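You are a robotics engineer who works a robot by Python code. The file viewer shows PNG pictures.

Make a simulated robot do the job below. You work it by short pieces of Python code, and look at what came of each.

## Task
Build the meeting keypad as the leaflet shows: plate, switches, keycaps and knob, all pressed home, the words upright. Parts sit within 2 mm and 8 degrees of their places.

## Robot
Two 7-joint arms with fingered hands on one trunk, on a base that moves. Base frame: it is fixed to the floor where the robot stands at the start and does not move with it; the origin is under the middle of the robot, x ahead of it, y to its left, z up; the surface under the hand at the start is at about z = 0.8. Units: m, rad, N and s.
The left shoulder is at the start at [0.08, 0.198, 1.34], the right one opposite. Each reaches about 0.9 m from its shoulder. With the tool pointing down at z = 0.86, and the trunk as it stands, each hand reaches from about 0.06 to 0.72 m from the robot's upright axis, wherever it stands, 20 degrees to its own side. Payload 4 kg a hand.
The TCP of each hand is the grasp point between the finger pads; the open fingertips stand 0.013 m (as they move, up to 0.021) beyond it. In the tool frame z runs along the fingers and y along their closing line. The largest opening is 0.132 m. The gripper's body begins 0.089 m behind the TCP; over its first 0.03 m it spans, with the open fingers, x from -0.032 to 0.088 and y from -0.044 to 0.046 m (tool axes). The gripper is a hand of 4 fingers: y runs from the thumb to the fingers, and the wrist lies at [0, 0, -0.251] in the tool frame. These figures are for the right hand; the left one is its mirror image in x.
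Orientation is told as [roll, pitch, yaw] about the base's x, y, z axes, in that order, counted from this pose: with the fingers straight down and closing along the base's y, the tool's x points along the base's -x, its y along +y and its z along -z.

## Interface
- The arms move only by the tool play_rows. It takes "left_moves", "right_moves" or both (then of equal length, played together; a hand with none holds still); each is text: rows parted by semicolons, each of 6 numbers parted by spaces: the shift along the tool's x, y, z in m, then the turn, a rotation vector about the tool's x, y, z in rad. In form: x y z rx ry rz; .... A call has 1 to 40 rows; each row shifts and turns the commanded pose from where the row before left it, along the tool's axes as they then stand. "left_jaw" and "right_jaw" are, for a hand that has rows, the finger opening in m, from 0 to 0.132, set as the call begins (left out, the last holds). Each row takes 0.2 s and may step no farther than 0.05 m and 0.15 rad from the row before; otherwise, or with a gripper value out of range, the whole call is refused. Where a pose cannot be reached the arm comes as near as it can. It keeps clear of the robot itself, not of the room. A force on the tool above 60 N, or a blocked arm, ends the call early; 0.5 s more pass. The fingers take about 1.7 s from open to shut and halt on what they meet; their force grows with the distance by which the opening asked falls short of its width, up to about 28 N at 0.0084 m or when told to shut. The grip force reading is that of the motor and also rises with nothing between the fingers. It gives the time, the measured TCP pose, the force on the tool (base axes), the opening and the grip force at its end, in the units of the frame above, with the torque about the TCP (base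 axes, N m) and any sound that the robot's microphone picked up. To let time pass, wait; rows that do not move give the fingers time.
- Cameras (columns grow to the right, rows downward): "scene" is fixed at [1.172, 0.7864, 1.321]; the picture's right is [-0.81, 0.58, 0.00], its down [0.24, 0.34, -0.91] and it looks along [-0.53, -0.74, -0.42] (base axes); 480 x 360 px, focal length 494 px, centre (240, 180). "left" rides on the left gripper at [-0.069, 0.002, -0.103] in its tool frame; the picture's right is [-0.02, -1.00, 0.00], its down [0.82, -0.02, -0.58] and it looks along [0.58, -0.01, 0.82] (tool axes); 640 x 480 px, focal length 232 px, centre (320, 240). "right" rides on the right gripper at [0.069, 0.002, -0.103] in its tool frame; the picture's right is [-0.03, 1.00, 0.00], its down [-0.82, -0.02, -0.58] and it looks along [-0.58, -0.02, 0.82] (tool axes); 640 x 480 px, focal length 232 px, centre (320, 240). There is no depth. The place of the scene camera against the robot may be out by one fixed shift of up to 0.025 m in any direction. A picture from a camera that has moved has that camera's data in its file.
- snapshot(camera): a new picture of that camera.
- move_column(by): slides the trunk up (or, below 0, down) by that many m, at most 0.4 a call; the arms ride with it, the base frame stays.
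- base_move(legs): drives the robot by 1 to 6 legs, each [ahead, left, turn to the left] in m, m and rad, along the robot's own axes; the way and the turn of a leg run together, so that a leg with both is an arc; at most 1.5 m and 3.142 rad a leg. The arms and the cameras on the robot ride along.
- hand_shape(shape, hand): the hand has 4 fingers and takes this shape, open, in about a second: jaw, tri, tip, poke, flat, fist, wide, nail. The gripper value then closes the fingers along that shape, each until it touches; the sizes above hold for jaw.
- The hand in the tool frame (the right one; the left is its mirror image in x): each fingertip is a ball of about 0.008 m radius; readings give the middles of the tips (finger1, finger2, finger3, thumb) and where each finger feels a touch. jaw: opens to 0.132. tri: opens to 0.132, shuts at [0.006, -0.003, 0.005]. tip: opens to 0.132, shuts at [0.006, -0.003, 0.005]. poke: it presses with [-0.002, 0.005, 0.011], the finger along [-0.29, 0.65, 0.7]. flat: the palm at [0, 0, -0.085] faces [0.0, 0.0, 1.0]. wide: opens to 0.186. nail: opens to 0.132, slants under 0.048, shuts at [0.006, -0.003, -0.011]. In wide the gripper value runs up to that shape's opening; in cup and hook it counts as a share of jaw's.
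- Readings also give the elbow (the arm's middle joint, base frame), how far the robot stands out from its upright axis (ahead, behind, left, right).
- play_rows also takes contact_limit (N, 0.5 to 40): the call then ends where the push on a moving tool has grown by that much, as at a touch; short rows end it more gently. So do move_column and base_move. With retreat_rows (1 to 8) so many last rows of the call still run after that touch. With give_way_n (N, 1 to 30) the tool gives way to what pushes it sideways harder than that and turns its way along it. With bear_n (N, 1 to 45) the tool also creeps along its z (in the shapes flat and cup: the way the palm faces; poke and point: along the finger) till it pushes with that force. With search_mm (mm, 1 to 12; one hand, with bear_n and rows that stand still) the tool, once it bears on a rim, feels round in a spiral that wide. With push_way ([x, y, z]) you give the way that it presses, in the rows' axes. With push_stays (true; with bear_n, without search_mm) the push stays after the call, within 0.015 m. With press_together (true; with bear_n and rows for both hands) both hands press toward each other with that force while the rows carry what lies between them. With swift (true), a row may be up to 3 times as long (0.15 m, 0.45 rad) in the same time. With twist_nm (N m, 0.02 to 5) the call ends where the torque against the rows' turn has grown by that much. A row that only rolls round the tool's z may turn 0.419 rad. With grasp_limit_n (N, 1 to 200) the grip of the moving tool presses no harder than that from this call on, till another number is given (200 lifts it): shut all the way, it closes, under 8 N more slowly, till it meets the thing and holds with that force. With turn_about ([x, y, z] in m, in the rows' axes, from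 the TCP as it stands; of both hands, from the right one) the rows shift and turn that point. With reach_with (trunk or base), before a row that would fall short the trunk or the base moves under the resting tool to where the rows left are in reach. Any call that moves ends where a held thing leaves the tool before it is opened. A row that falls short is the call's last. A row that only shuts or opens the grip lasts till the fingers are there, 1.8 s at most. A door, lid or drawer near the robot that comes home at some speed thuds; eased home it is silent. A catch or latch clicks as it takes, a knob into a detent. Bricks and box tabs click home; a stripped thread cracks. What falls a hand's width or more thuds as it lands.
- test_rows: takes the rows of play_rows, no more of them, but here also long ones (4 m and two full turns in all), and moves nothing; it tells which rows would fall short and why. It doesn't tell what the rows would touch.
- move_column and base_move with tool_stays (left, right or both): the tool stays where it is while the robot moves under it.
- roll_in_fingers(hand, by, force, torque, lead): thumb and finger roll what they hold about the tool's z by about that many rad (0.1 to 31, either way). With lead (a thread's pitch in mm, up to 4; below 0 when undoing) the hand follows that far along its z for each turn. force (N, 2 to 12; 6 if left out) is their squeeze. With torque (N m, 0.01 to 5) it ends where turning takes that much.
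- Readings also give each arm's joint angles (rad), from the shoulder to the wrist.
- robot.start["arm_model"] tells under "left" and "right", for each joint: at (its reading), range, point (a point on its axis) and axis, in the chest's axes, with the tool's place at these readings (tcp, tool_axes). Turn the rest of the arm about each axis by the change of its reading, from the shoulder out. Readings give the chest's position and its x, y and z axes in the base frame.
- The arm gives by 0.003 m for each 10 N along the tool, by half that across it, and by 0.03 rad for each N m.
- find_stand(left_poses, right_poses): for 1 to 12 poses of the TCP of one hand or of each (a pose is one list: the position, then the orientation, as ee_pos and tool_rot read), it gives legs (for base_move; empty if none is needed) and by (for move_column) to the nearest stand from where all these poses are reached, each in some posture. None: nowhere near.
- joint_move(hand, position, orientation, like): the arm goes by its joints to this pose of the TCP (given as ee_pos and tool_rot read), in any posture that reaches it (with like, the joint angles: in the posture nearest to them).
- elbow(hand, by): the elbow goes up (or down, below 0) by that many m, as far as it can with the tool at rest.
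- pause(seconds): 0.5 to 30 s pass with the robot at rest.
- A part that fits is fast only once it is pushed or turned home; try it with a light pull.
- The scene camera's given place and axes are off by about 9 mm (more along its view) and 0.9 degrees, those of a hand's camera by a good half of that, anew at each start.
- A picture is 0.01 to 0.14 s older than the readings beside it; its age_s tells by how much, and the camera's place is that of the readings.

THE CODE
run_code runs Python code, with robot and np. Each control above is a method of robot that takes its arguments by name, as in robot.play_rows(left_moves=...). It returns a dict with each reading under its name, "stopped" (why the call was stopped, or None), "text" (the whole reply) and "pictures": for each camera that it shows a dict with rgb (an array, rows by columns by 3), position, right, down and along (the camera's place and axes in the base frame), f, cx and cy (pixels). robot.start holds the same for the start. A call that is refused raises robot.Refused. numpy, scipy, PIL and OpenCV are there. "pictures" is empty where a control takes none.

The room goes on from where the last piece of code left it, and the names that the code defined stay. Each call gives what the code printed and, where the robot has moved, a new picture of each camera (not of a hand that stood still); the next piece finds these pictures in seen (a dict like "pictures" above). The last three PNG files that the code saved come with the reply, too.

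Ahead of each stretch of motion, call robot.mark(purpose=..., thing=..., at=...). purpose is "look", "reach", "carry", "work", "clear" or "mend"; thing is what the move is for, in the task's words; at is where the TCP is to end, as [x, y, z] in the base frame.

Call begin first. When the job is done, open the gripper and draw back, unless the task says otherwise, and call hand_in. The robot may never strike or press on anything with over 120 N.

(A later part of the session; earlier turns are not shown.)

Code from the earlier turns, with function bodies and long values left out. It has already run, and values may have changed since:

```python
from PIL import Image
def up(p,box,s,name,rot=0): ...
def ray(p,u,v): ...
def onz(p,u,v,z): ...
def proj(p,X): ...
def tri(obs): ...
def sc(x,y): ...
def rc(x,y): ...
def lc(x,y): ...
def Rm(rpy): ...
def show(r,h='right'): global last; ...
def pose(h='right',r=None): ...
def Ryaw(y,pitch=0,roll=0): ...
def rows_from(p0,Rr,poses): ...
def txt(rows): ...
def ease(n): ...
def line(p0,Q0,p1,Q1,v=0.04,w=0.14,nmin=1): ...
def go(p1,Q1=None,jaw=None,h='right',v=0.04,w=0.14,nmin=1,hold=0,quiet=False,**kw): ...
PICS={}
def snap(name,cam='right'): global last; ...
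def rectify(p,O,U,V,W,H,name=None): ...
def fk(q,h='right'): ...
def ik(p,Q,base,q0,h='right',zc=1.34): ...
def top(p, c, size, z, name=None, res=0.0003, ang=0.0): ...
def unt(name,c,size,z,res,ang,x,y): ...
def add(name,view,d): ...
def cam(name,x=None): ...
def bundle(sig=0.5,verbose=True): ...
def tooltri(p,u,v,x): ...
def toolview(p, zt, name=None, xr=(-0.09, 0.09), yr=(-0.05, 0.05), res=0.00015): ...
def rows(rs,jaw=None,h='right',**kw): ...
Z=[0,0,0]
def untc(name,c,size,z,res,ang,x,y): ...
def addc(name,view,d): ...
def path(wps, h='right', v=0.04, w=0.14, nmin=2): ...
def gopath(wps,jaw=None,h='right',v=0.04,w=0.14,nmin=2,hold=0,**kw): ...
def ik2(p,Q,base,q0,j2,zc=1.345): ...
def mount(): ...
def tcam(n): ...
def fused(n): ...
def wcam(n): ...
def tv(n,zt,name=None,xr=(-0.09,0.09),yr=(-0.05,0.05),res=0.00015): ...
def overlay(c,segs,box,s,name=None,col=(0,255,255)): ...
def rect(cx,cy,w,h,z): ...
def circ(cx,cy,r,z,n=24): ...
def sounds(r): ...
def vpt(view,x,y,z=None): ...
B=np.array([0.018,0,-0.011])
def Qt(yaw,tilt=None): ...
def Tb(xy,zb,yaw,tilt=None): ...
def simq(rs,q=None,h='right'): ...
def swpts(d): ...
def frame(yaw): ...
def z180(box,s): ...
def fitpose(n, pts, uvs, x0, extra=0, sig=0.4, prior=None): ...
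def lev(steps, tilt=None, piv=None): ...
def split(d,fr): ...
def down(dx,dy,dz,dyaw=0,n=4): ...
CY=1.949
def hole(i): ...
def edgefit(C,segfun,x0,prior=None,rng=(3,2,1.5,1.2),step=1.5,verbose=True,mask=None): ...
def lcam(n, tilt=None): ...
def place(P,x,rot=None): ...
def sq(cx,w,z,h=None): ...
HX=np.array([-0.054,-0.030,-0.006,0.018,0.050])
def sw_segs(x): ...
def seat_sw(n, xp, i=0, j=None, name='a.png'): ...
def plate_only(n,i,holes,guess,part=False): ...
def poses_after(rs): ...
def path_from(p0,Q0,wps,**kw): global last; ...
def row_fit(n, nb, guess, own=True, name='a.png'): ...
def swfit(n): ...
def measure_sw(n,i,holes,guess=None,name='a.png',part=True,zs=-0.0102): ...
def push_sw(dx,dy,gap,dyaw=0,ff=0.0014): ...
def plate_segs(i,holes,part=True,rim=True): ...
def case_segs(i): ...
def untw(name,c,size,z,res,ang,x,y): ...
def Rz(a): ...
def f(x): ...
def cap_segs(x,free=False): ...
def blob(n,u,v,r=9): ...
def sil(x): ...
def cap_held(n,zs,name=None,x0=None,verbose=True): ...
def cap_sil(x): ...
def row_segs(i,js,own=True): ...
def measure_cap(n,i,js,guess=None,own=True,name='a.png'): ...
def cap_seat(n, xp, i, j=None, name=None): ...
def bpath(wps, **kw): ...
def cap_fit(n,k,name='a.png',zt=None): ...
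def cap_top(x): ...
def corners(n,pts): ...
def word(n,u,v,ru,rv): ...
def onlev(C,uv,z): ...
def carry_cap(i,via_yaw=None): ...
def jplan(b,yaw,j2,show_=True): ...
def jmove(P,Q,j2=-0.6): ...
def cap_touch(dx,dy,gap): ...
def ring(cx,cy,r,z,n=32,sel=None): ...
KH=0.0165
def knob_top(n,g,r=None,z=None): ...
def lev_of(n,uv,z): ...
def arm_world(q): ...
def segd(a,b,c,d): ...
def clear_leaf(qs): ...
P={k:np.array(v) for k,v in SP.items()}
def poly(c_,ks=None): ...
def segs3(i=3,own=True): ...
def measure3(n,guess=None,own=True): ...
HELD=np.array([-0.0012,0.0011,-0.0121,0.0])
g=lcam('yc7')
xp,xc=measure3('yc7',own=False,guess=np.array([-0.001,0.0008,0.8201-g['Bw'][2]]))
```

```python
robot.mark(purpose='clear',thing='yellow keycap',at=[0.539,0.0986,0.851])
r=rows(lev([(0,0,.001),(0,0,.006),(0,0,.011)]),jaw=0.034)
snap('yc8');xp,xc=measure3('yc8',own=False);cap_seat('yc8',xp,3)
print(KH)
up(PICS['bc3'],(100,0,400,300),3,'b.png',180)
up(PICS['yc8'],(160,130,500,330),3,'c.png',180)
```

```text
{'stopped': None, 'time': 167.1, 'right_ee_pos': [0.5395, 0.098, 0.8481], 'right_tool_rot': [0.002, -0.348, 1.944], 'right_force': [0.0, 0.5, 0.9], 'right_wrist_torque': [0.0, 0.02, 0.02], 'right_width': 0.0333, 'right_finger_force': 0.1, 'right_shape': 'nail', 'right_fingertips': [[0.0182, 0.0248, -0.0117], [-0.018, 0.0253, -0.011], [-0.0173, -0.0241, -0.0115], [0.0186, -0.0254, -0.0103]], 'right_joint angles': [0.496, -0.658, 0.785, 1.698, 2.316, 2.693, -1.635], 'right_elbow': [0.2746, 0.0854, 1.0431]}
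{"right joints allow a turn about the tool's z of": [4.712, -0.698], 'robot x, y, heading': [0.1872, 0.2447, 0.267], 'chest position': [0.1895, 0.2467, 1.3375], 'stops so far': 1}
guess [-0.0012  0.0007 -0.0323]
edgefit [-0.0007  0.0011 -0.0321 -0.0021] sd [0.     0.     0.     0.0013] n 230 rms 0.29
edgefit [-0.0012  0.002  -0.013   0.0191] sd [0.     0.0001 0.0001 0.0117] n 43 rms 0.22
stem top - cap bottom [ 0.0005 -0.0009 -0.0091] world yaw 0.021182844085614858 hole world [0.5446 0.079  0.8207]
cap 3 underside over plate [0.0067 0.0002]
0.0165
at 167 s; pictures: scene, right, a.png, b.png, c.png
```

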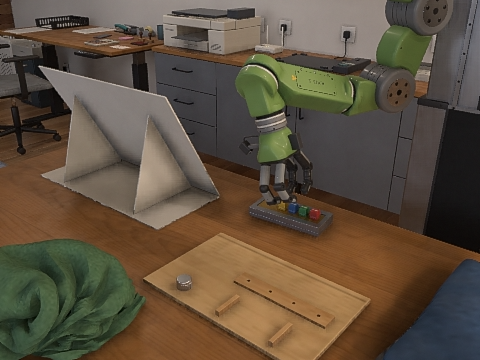

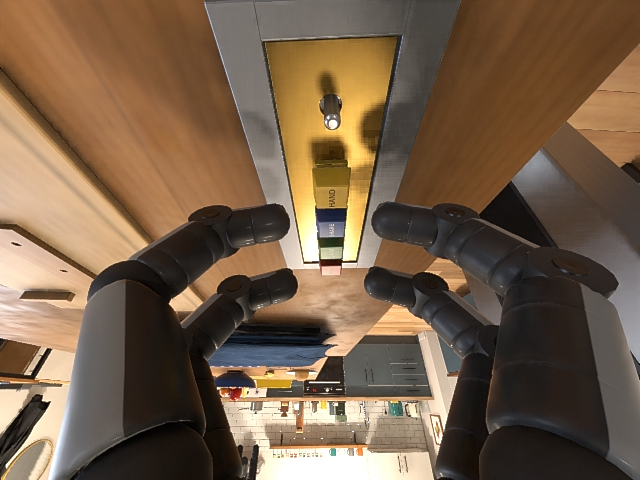

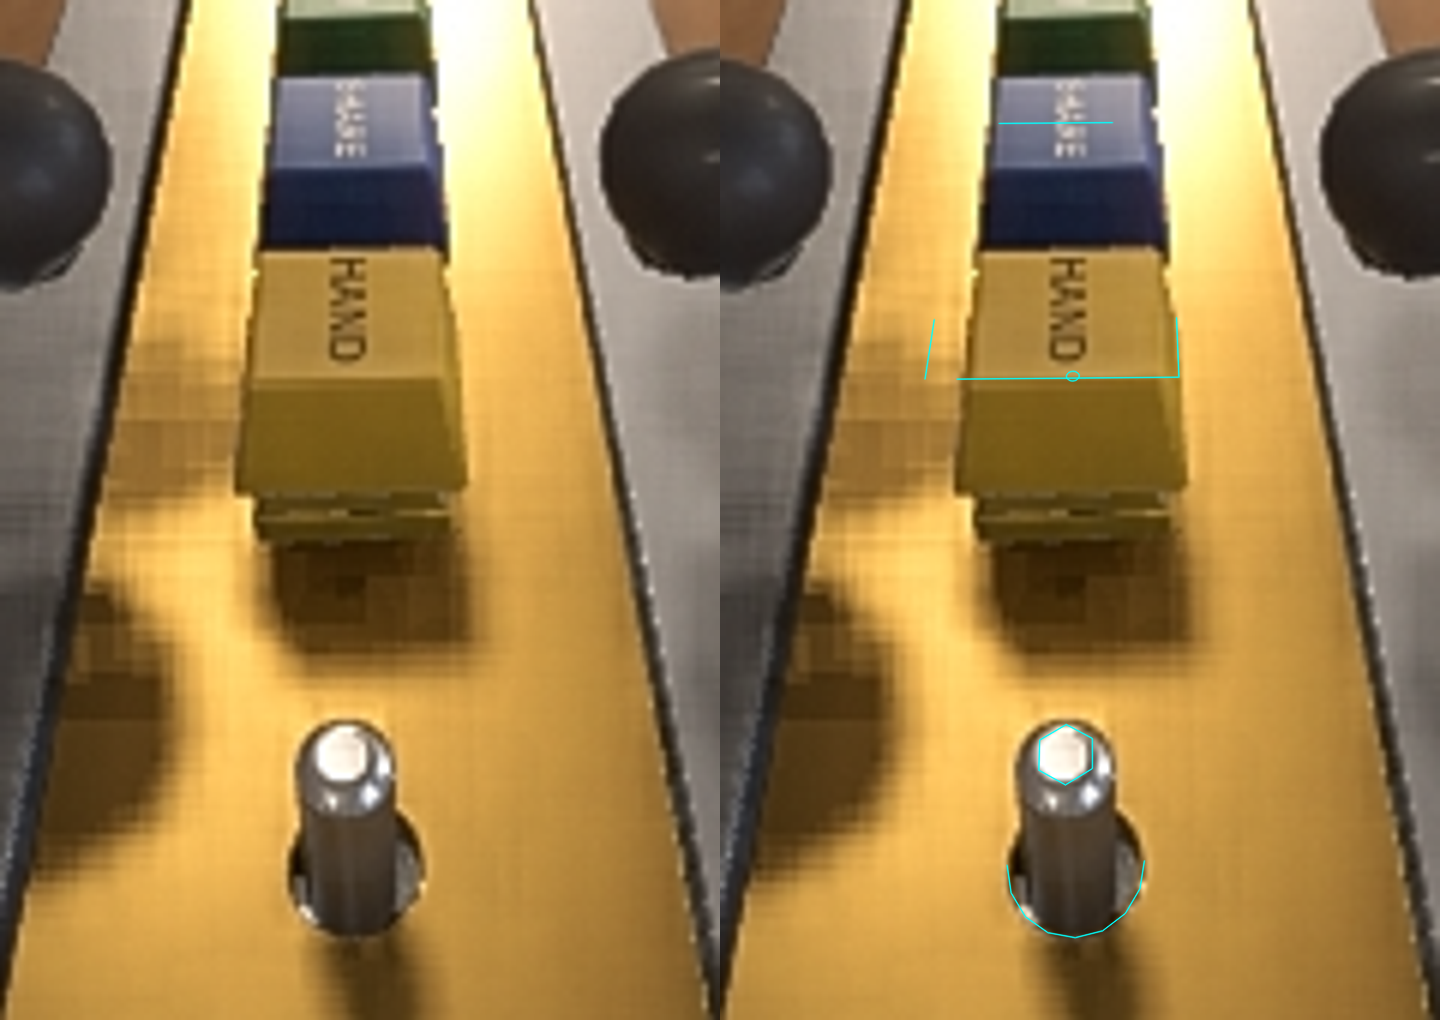

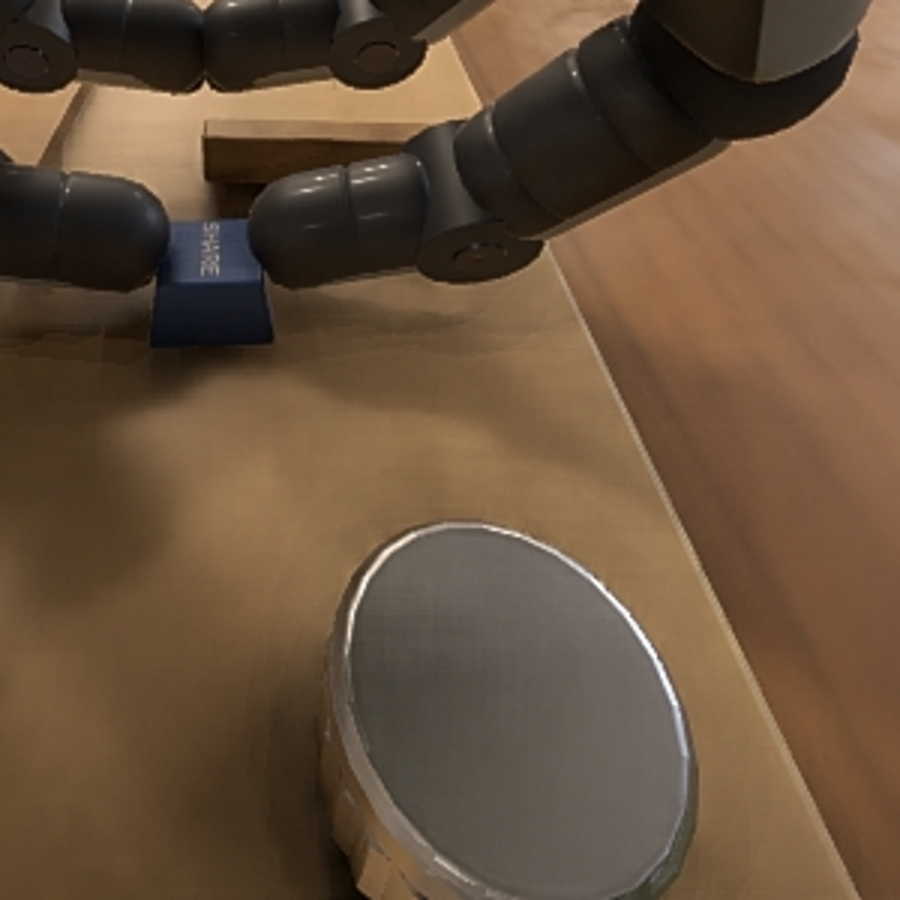

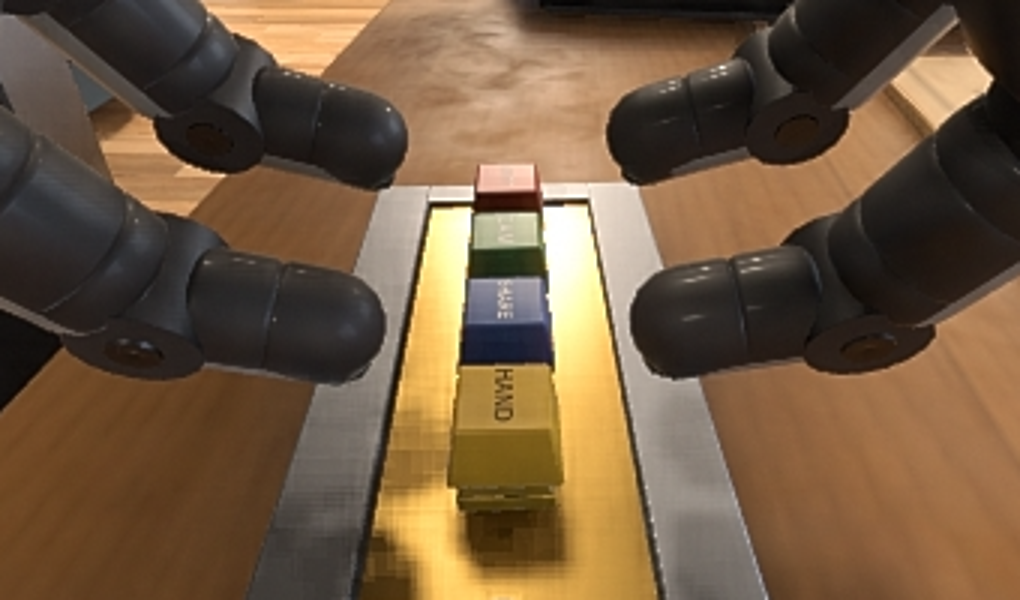

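```python
ks=[]
for n in('bc1','bc2','bc3','bc4'):
    C=lcam(n);g=C['F'].T@(np.array([0.840,0.178,0.8245])-C['Bw'])
    x=knob_top(n,g,z=g[2]);w=C['Bw']+C['F']@x[:3];ks.append(w);print(n,w,x[3])
KN=np.mean(ks,0)[:2];print(KN)
p0,Q0=pose();b0=p0+Q0@B
tg=np.r_[KN,0.841];KY=1.90
rs=bpath([(b0+[0.035,0.013,0.008],CY),(tg+[-0.03,-0.01,0.014],KY),(tg,KY)]);qs=simq(rs)
print(len(rs),np.round(qs.min(0),2),np.round(qs.max(0),2),np.round(qs[-1],2),clear_leaf(qs))
print(robot.test_rows(right_moves=txt(rs+lev([(0,0,-0.02)])))['text'])
```

```text
edgefit [ 0.0583 -0.0202 -0.0124  0.0115] sd [0. 0. 0. 0.] n 117 rms 0.49
bc1 [0.8396 0.1792 0.8245] 0.011469502806037164
edgefit [ 0.0554 -0.0232  0.0022  0.0114] sd [0. 0. 0. 0.] n 166 rms 0.46
bc2 [0.8389 0.1794 0.8245] 0.011438532585434437
edgefit [ 0.0552 -0.0221  0.0022  0.0115] sd [0. 0. 0. 0.] n 186 rms 0.55
bc3 [0.8391 0.1781 0.8245] 0.011480285819730422
edgefit [ 0.0551 -0.0232 -0.0157  0.0118] sd [0. 0. 0. 0.] n 138 rms 0.2
bc4 [0.8403 0.1795 0.8245] 0.01183065980349581
[0.8395 0.179 ]
11 [ 0.19 -0.62  0.16  0.83  2.31  2.07 -1.62] [ 0.47  0.6   0.79  1.67  2.79  2.72 -0.93] [ 0.19  0.6   0.16  0.83  2.79  2.07 -0.93] [0.106 0.106 0.089]
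every row is in reach
right fingertips at the last pose, as now bent (base frame): [[0.816, 0.172, 0.822], [0.805, 0.204, 0.834], [0.852, 0.22, 0.834], [0.863, 0.187, 0.821]]
at 167 s; pictures: scene
```

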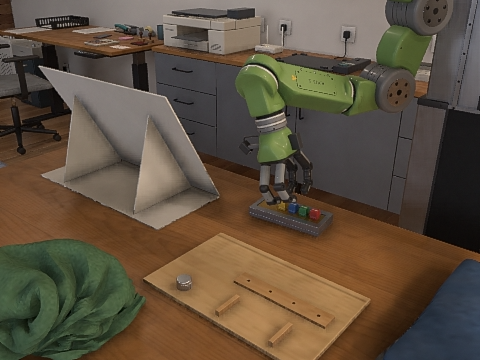

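```python
robot.mark(purpose='reach',thing='knob',at=[float(v) for v in Tb(KN,0.8208,KY)[0]])
r=rows(rs)
snap('kn1');C=lcam('kn1');g=C['F'].T@(np.r_[KN,0.8245]-C['Bw']);print(C['Bw'],g)
x=knob_top('kn1',g,z=g[2]);x2=knob_top('kn1',g,r=0.0115)
bx=np.array((270,130,390,260))
Image.fromarray(np.hstack([overlay(C,list(ring(x[0],x[1],x[3],x[2],40))+list(ring(x[0],x[1],0.0125,x[2]-KH,40)),bx,6),overlay(C,[],bx,6)])).rotate(180).save('a.png')
```

```text
{'stopped': None, 'time': 169.7, 'right_ee_pos': [0.8322, 0.1977, 0.8374], 'right_tool_rot': [0.005, -0.35, 1.902], 'right_force': [0.6, -0.7, -0.3], 'right_wrist_torque': [-0.01, 0.0, -0.01], 'right_width': 0.0333, 'right_finger_force': 0.1, 'right_shape': 'nail', 'right_fingertips': [[0.0182, 0.0248, -0.0117], [-0.018, 0.0253, -0.011], [-0.0173, -0.0241, -0.0115], [0.0186, -0.0254, -0.0103]], 'right_joint angles': [0.194, 0.588, 0.178, 0.829, 2.775, 2.08, -0.944], 'right_elbow': [0.5552, 0.0989, 1.1008]}
{"right joints allow a turn about the tool's z of": [3.84, -2.094], 'robot x, y, heading': [0.1872, 0.2447, 0.267], 'chest position': [0.1924, 0.2473, 1.3394], 'stops so far': 1}
[0.8379 0.1782 0.8416] [-0.0003 -0.0018 -0.0171]
edgefit [-0.0007 -0.0015 -0.0171  0.0115] sd [0. 0. 0. 0.] n 80 rms 0.4
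edgefit [-0.0011 -0.0015 -0.0174  0.0115] sd [0.0002 0.     0.0002 0.    ] n 80 rms 0.4
at 170 s; pictures: scene, right, a.png
```

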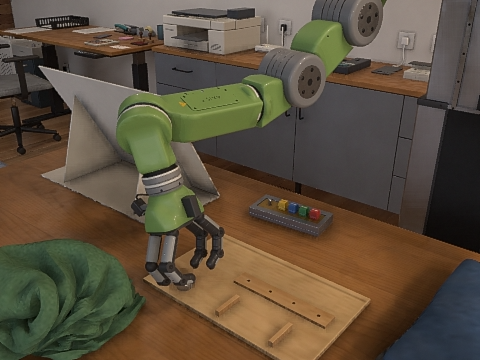

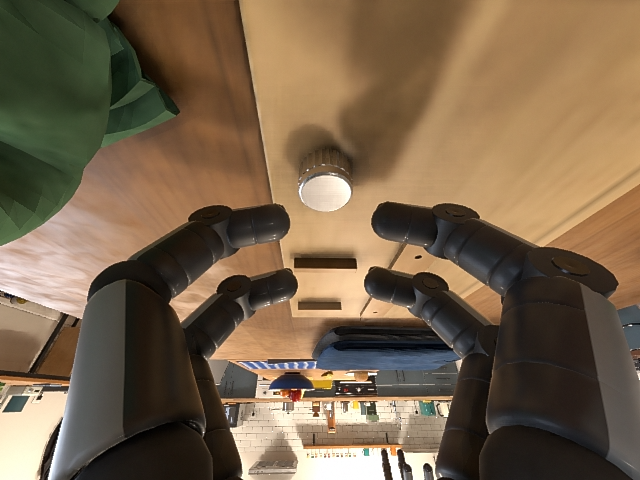

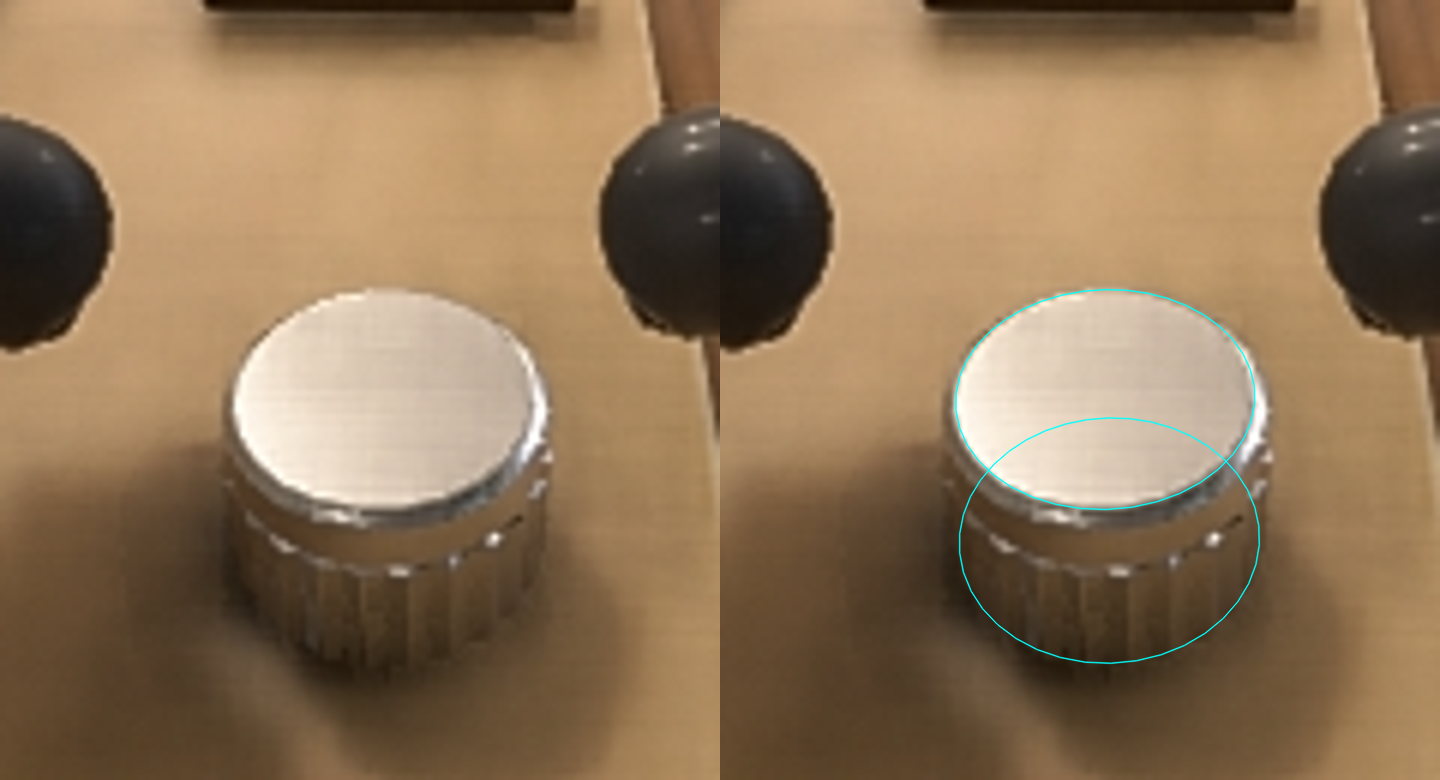

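```python
r=rows(lev(down(-0.0014,-0.0017,-0.0207,0,n=5)),contact_limit=6)
snap('kn2');C=lcam('kn2');g=C['F'].T@(np.r_[KN,0.8245]-C['Bw']);print(C['Bw'],g)
x=knob_top('kn2',g,z=g[2]);x2=knob_top('kn2',g,r=0.0115)
bx=np.array((270,150,390,280))
Image.fromarray(np.hstack([overlay(C,list(ring(x[0],x[1],x[3],x[2],40))+list(ring(x[0],x[1],0.0125,x[2]-KH,40)),bx,6),overlay(C,[],bx,6)])).rotate(180).save('a.png')
```

```text
{'stopped': None, 'time': 171.7, 'right_ee_pos': [0.8331, 0.2006, 0.8166], 'right_tool_rot': [0.0, -0.35, 1.905], 'right_force': [1.0, 0.2, 0.0], 'right_wrist_torque': [0.0, 0.02, -0.01], 'right_width': 0.0333, 'right_finger_force': 0.0, 'right_shape': 'nail', 'right_fingertips': [[0.0182, 0.0248, -0.0117], [-0.018, 0.0253, -0.011], [-0.0173, -0.0241, -0.0115], [0.0186, -0.0254, -0.0103]], 'right_joint angles': [0.187, 0.63, 0.122, 0.777, 2.831, 1.974, -0.904], 'right_elbow': [0.5555, 0.0995, 1.1045]}
{"right joints allow a turn about the tool's z of": [3.84, -2.094], 'robot x, y, heading': [0.1872, 0.2447, 0.267], 'chest position': [0.1919, 0.2472, 1.3394], 'stops so far': 1}
[0.8396 0.1814 0.8215] [0.0022 0.0009 0.003 ]
edgefit [0.001  0.002  0.003  0.0114] sd [0. 0. 0. 0.] n 81 rms 0.34
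edgefit [0.0003 0.0021 0.0024 0.0115] sd [0.0002 0.     0.0002 0.    ] n 81 rms 0.34
at 172 s; pictures: scene, right, a.png
```

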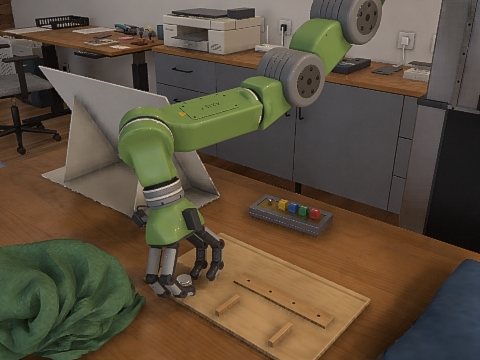

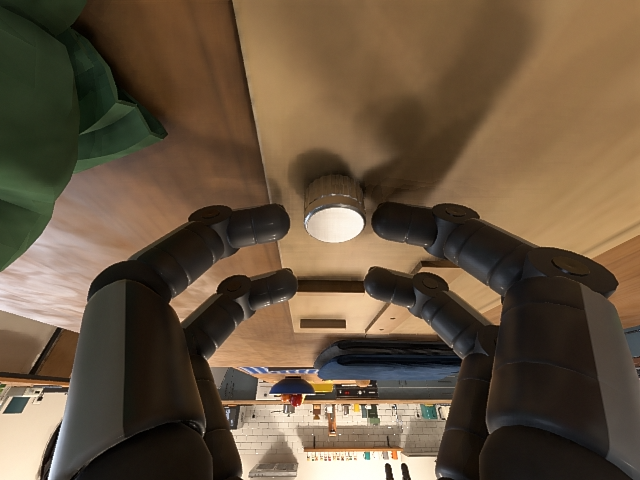

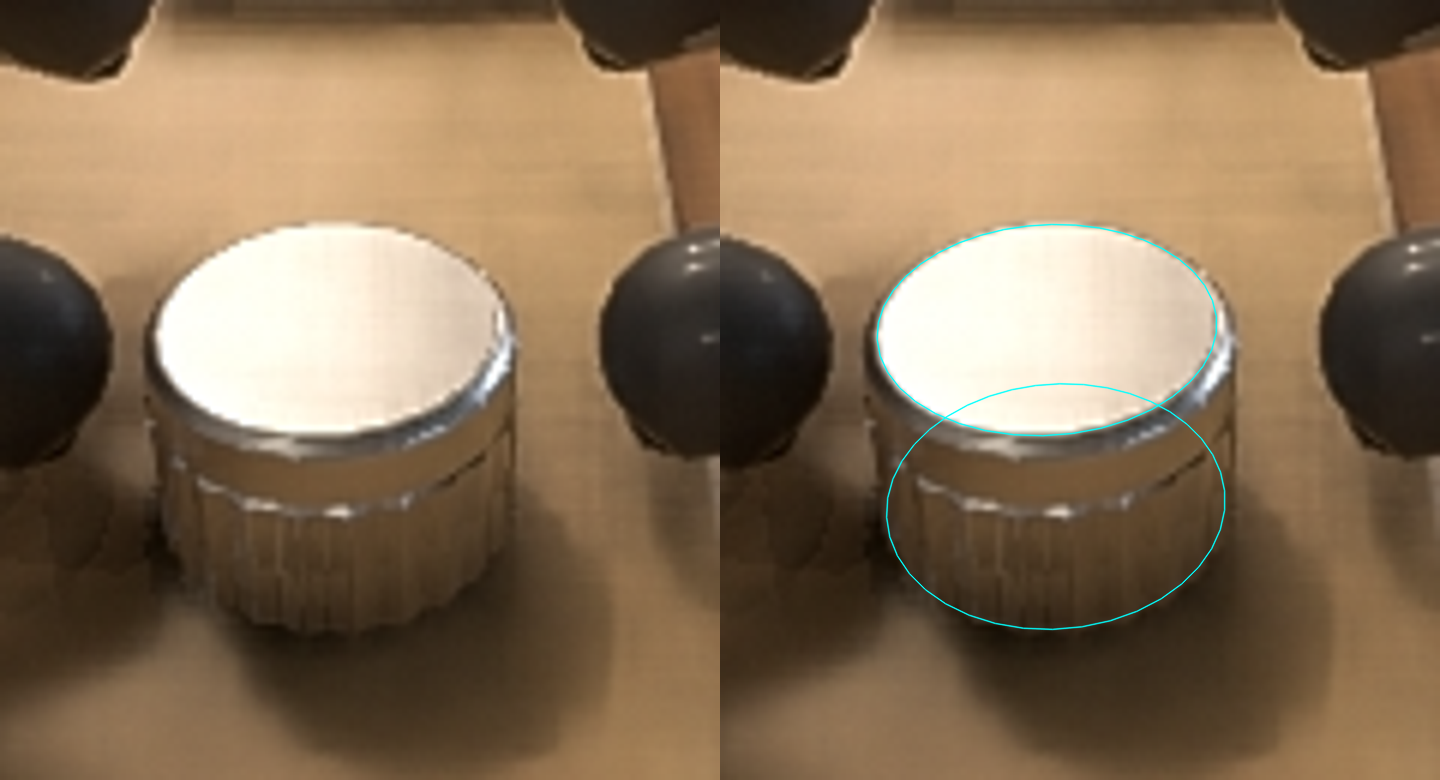

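```python
r=rows(lev([(0.0001,0.0015,-0.0016)]))
r=rows([Z,Z,Z],jaw=0.017,grasp_limit_n=14)
def knob_show(n,x,bx=(270,150,390,280),extra=[]):
    C=lcam(n);bx=np.array(bx)
    Image.fromarray(np.hstack([overlay(C,list(ring(x[0],x[1],x[3],x[2],40))+list(ring(x[0],x[1],0.013,x[2]-KH,40))+list(extra),bx,6),overlay(C,[],bx,6)])).rotate(180).save('a.png')
snap('kn3');C=lcam('kn3');g=np.array([0.0005,0.0005,0.8245-C['Bw'][2]]);print(C['Bw'],g)
x=knob_top('kn3',g,z=g[2]);x2=knob_top('kn3',g,r=0.0115);knob_show('kn3',x)
```

```text
{'stopped': None, 'time': 172.3, 'right_ee_pos': [0.8321, 0.2014, 0.815], 'right_tool_rot': [0.002, -0.35, 1.904], 'right_force': [-0.1, 0.2, 0.2], 'right_wrist_torque': [0.0, -0.01, 0.01], 'right_width': 0.0333, 'right_finger_force': 0.0, 'right_shape': 'nail', 'right_fingertips': [[0.0182, 0.0248, -0.0117], [-0.018, 0.0253, -0.011], [-0.0173, -0.0241, -0.0115], [0.0186, -0.0254, -0.0103]], 'right_joint angles': [0.188, 0.621, 0.124, 0.784, 2.831, 1.976, -0.904], 'right_elbow': [0.5548, 0.0942, 1.103]}
{"right joints allow a turn about the tool's z of": [3.84, -2.094], 'robot x, y, heading': [0.1872, 0.2447, 0.267], 'chest position': [0.1919, 0.2472, 1.3394], 'stops so far': 1}
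{'stopped': None, 'time': 173.8, 'right_ee_pos': [0.8319, 0.2014, 0.8151], 'right_tool_rot': [0.0, -0.35, 1.905], 'right_force': [0.2, -0.3, 0.8], 'right_mean force': [0.08, 0.07, 0.16], 'right_wrist_torque': [0.02, 0.01, 0.0], 'right_width': 0.0137, 'right_finger_force': 4.0, 'right_shape': 'nail', 'right_fingertips': [[0.0176, 0.0166, -0.0106], [-0.0176, 0.0067, -0.0153], [-0.0183, -0.0067, -0.0148], [0.0192, -0.0182, -0.0106]], 'right_touch': [[0.0199, 0.0112, -0.0112], None, None, [0.0201, -0.0129, -0.0111]], 'right_joint angles': [0.188, 0.62, 0.124, 0.784, 2.831, 1.976, -0.904], 'right_elbow': [0.5562, 0.0951, 1.1027]}
{"right joints allow a turn about the tool's z of": [3.84, -2.094], 'robot x, y, heading': [0.1872, 0.2447, 0.267], 'chest position': [0.1922, 0.2477, 1.3376], 'stops so far': 1}
[0.8377 0.1813 0.8203] [0.0005 0.0005 0.0042]
edgefit [ 0.0021 -0.0008  0.0042  0.0118] sd [0.0001 0.     0.     0.    ] n 84 rms 0.41
edgefit [ 0.0039 -0.0009  0.0056  0.0115] sd [0.0002 0.     0.0002 0.    ] n 84 rms 0.41
at 174 s; pictures: scene, right, a.png
```

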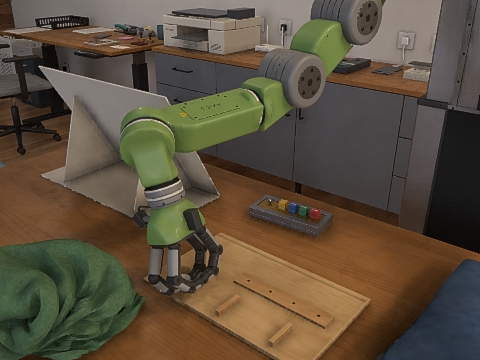

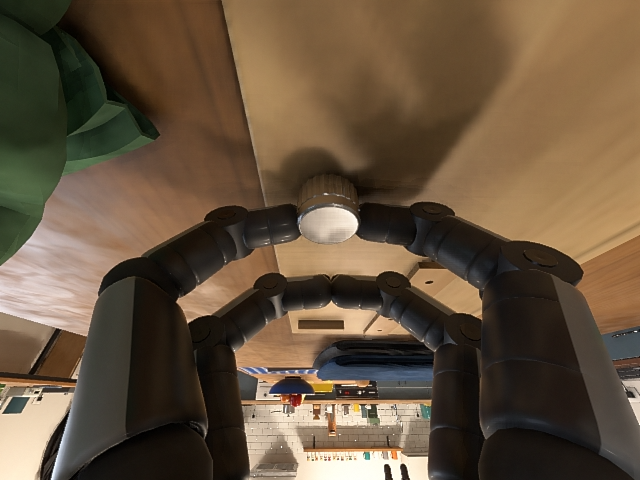

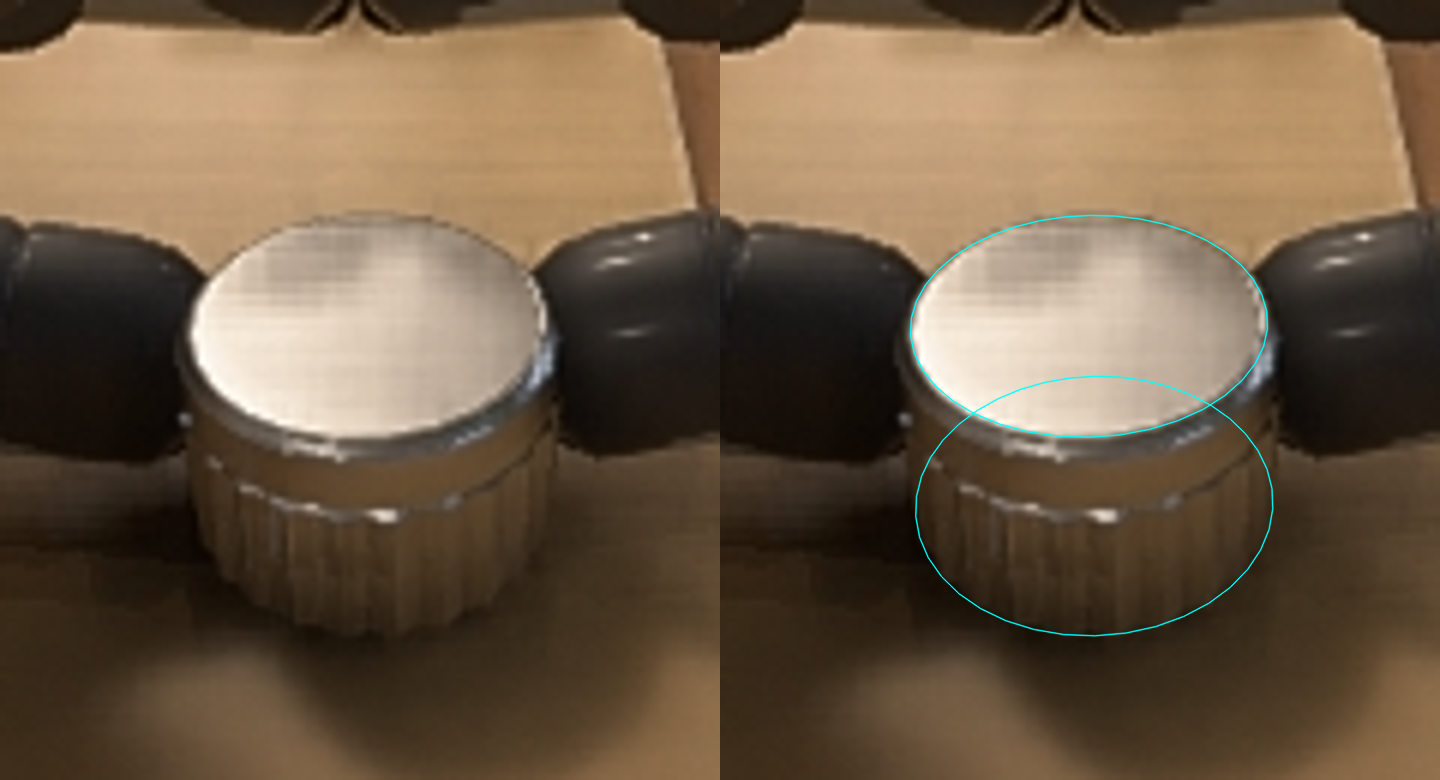

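```python
r=rows([Z,Z],jaw=0.0,grasp_limit_n=14)
snap('kn4');C=lcam('kn4');g=np.array([0.002,-0.0005,0.8245-C['Bw'][2]]);print(C['Bw'],g)
x=knob_top('kn4',g,z=g[2]);x2=knob_top('kn4',g,r=0.0115);knob_show('kn4',x)
```

```text
{'stopped': None, 'time': 174.6, 'right_ee_pos': [0.8322, 0.2014, 0.8154], 'right_tool_rot': [0.0, -0.35, 1.905], 'right_force': [0.1, -0.6, -0.2], 'right_mean force': [0.28, 0.16, -0.06], 'right_wrist_torque': [-0.01, 0.0, 0.01], 'right_width': 0.0109, 'right_finger_force': 13.9, 'right_shape': 'nail', 'right_fingertips': [[0.0182, 0.0166, -0.0097], [-0.0175, 0.0059, -0.013], [-0.0183, -0.0063, -0.0148], [0.0192, -0.0182, -0.0106]], 'right_touch': [[0.0217, 0.012, -0.0074], None, None, [0.0209, -0.0131, -0.0096]], 'right_joint angles': [0.188, 0.621, 0.124, 0.784, 2.829, 1.976, -0.904], 'right_elbow': [0.554, 0.0932, 1.1025]}
{"right joints allow a turn about the tool's z of": [3.84, -2.094], 'robot x, y, heading': [0.1872, 0.2447, 0.267], 'chest position': [0.1922, 0.2478, 1.3376], 'stops so far': 1}
[0.838  0.1813 0.8206] [ 0.002  -0.0005  0.0039]
edgefit [ 0.0024 -0.0004  0.0039  0.0116] sd [0.0001 0.     0.     0.    ] n 83 rms 0.5
edgefit [ 0.003  -0.0004  0.0044  0.0115] sd [0.0002 0.     0.0002 0.    ] n 83 rms 0.5
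at 175 s; pictures: scene, a.png
```

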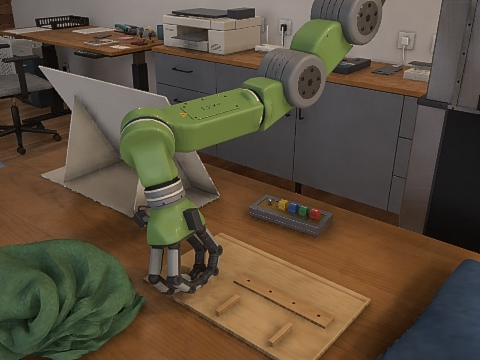

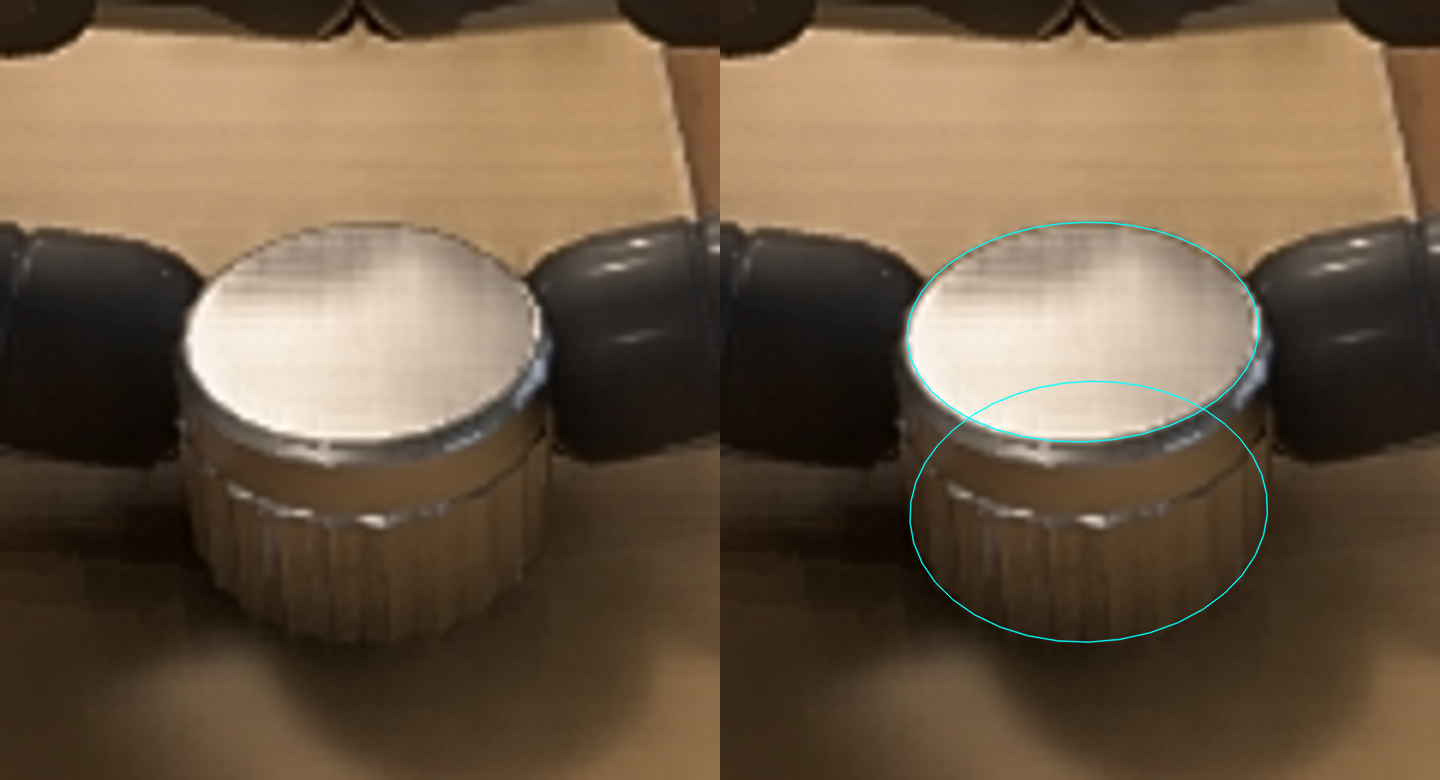

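```python
KHELD=x.copy()
robot.mark(purpose='carry',thing='knob',at=[float(v) for v in Tb(hole(4),0.845,CY)[0]])
r=rows(lev([(0,0,.003),(0,0,.007),(0,0,.010)]))
snap('kn5');x=knob_top('kn5',KHELD[:3],z=KHELD[2]);x2=knob_top('kn5',KHELD[:3],r=0.0116);knob_show('kn5',x)
HELD=np.array([x[0],x[1],x[2]-KH-0.0035,0])
rs,qs=carry_cap(4);print(clear_leaf(qs))
```

```text
{'stopped': None, 'time': 175.6, 'right_ee_pos': [0.8322, 0.2001, 0.8349], 'right_tool_rot': [0.0, -0.35, 1.905], 'right_force': [0.2, 0.1, -0.3], 'right_wrist_torque': [-0.03, 0.02, -0.01], 'right_width': 0.0106, 'right_finger_force': 14.4, 'right_shape': 'nail', 'right_fingertips': [[0.0182, 0.0166, -0.0097], [-0.0175, 0.0059, -0.013], [-0.0183, -0.0063, -0.0148], [0.0187, -0.0182, -0.0092]], 'right_touch': [[0.0205, 0.0122, -0.0077], None, None, [0.0212, -0.0118, -0.0078]], 'right_joint angles': [0.188, 0.592, 0.175, 0.827, 2.786, 2.061, -0.93], 'right_elbow': [0.5518, 0.0969, 1.1011]}
{"right joints allow a turn about the tool's z of": [3.84, -2.094], 'robot x, y, heading': [0.1872, 0.2447, 0.267], 'chest position': [0.1921, 0.2477, 1.3376], 'stops so far': 1}
edgefit [0.0032 0.     0.0039 0.0115] sd [0.0001 0.     0.     0.    ] n 85 rms 0.5
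edgefit [0.0026 0.     0.0035 0.0116] sd [0.0002 0.0001 0.0002 0.    ] n 85 rms 0.5
12 [ 0.2  -0.64  0.23  0.89  2.25  2.13 -1.75] [ 0.58  0.52  0.88  1.61  2.75  2.77 -0.96] [ 0.58 -0.64  0.85  1.61  2.28  2.71 -1.75]
[0.094 0.094 0.068]
at 176 s; pictures: scene, right, a.png
```

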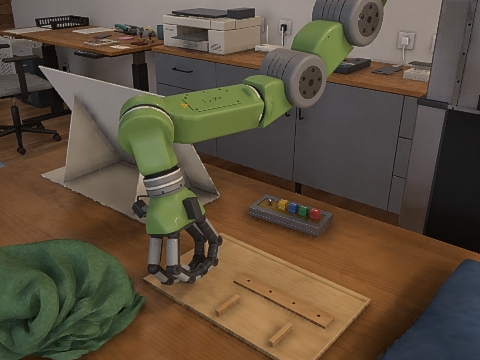

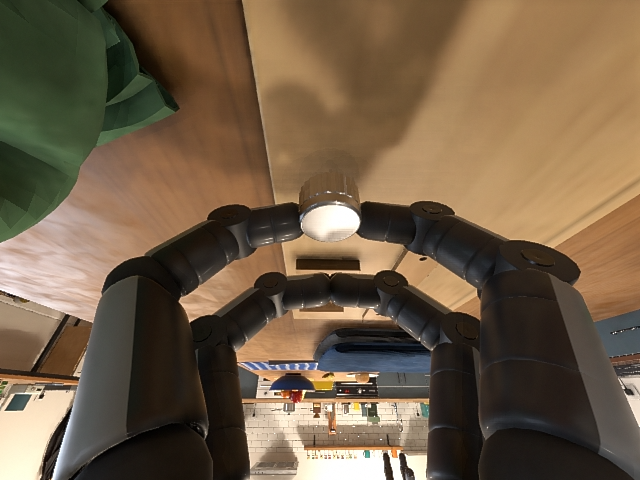

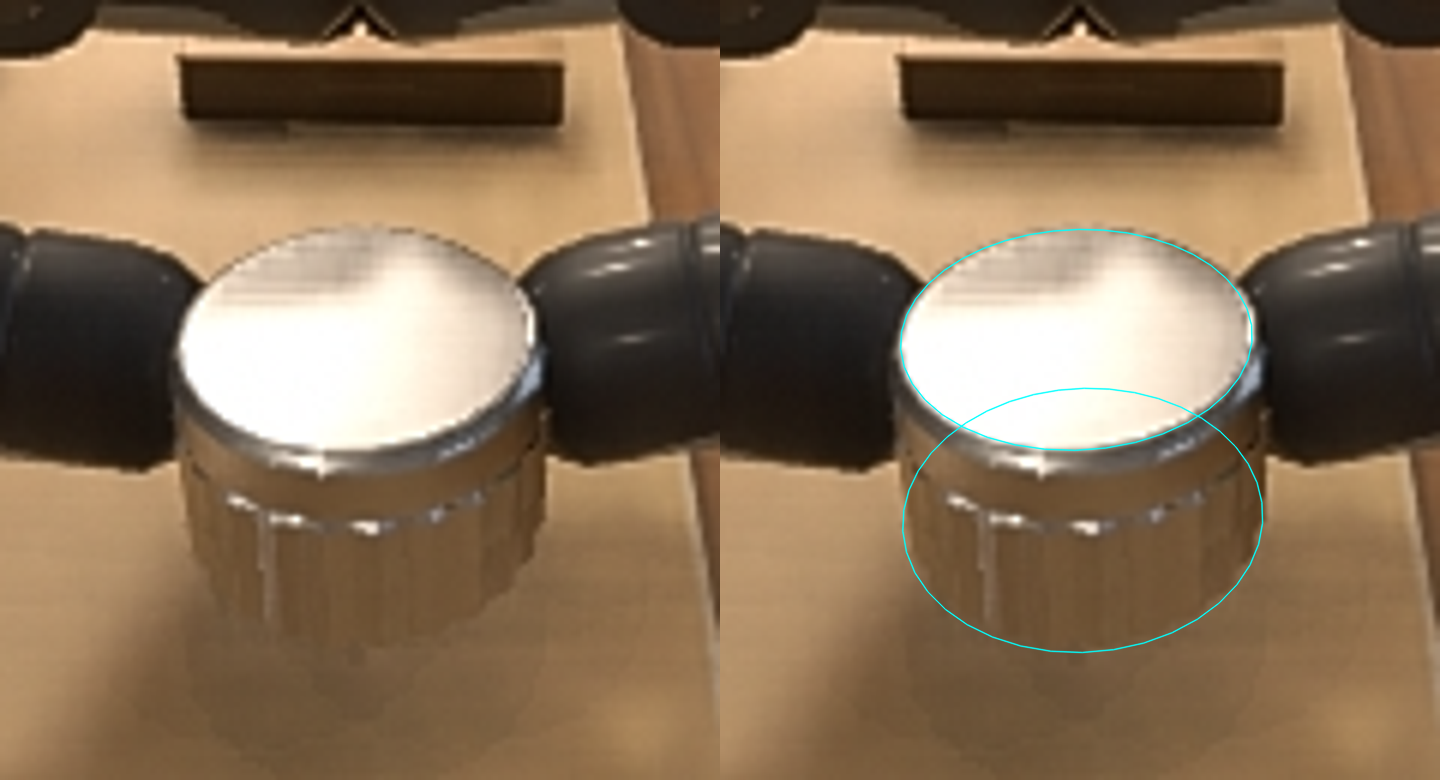

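```python
r=rows(rs)
snap('kn6');C=lcam('kn6');g=C['F'].T@(np.r_[hole(4),0.8205]-C['Bw']);print(g)
x=knob_top('kn6',[0.0028,0,0.0035],r=0.0116);x2=knob_top('kn6',[0.0028,0,0.0035],z=0.0033)
up(PICS['kn6'],(220,60,440,290),5,'a.png',180)
```

```text
{'stopped': None, 'time': 178.6, 'right_ee_pos': [0.548, 0.0726, 0.8478], 'right_tool_rot': [0.0, -0.347, 1.948], 'right_force': [0.3, 0.9, -0.2], 'right_wrist_torque': [0.0, 0.03, -0.02], 'right_width': 0.0107, 'right_finger_force': 13.8, 'right_shape': 'nail', 'right_fingertips': [[0.018, 0.0161, -0.01], [-0.0175, 0.0059, -0.013], [-0.0183, -0.0063, -0.0148], [0.0177, -0.0173, -0.0108]], 'right_touch': [[0.0203, 0.0114, -0.0079], None, None, [0.0201, -0.0138, -0.0101]], 'right_joint angles': [0.579, -0.653, 0.859, 1.602, 2.281, 2.707, -1.747], 'right_elbow': [0.2856, 0.0884, 1.0475]}
{"right joints allow a turn about the tool's z of": [4.887, -0.175], 'robot x, y, heading': [0.1872, 0.2447, 0.267], 'chest position': [0.1897, 0.2472, 1.3395], 'stops so far': 1}
[ 0.0037 -0.0007 -0.0318]
edgefit [ 0.0033 -0.0005  0.0037  0.0116] sd [0.0002 0.     0.0002 0.    ] n 73 rms 0.44
edgefit [ 0.0028 -0.0005  0.0033  0.0117] sd [0.0001 0.     0.     0.    ] n 73 rms 0.44
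at 179 s; pictures: scene, right, a.png
```

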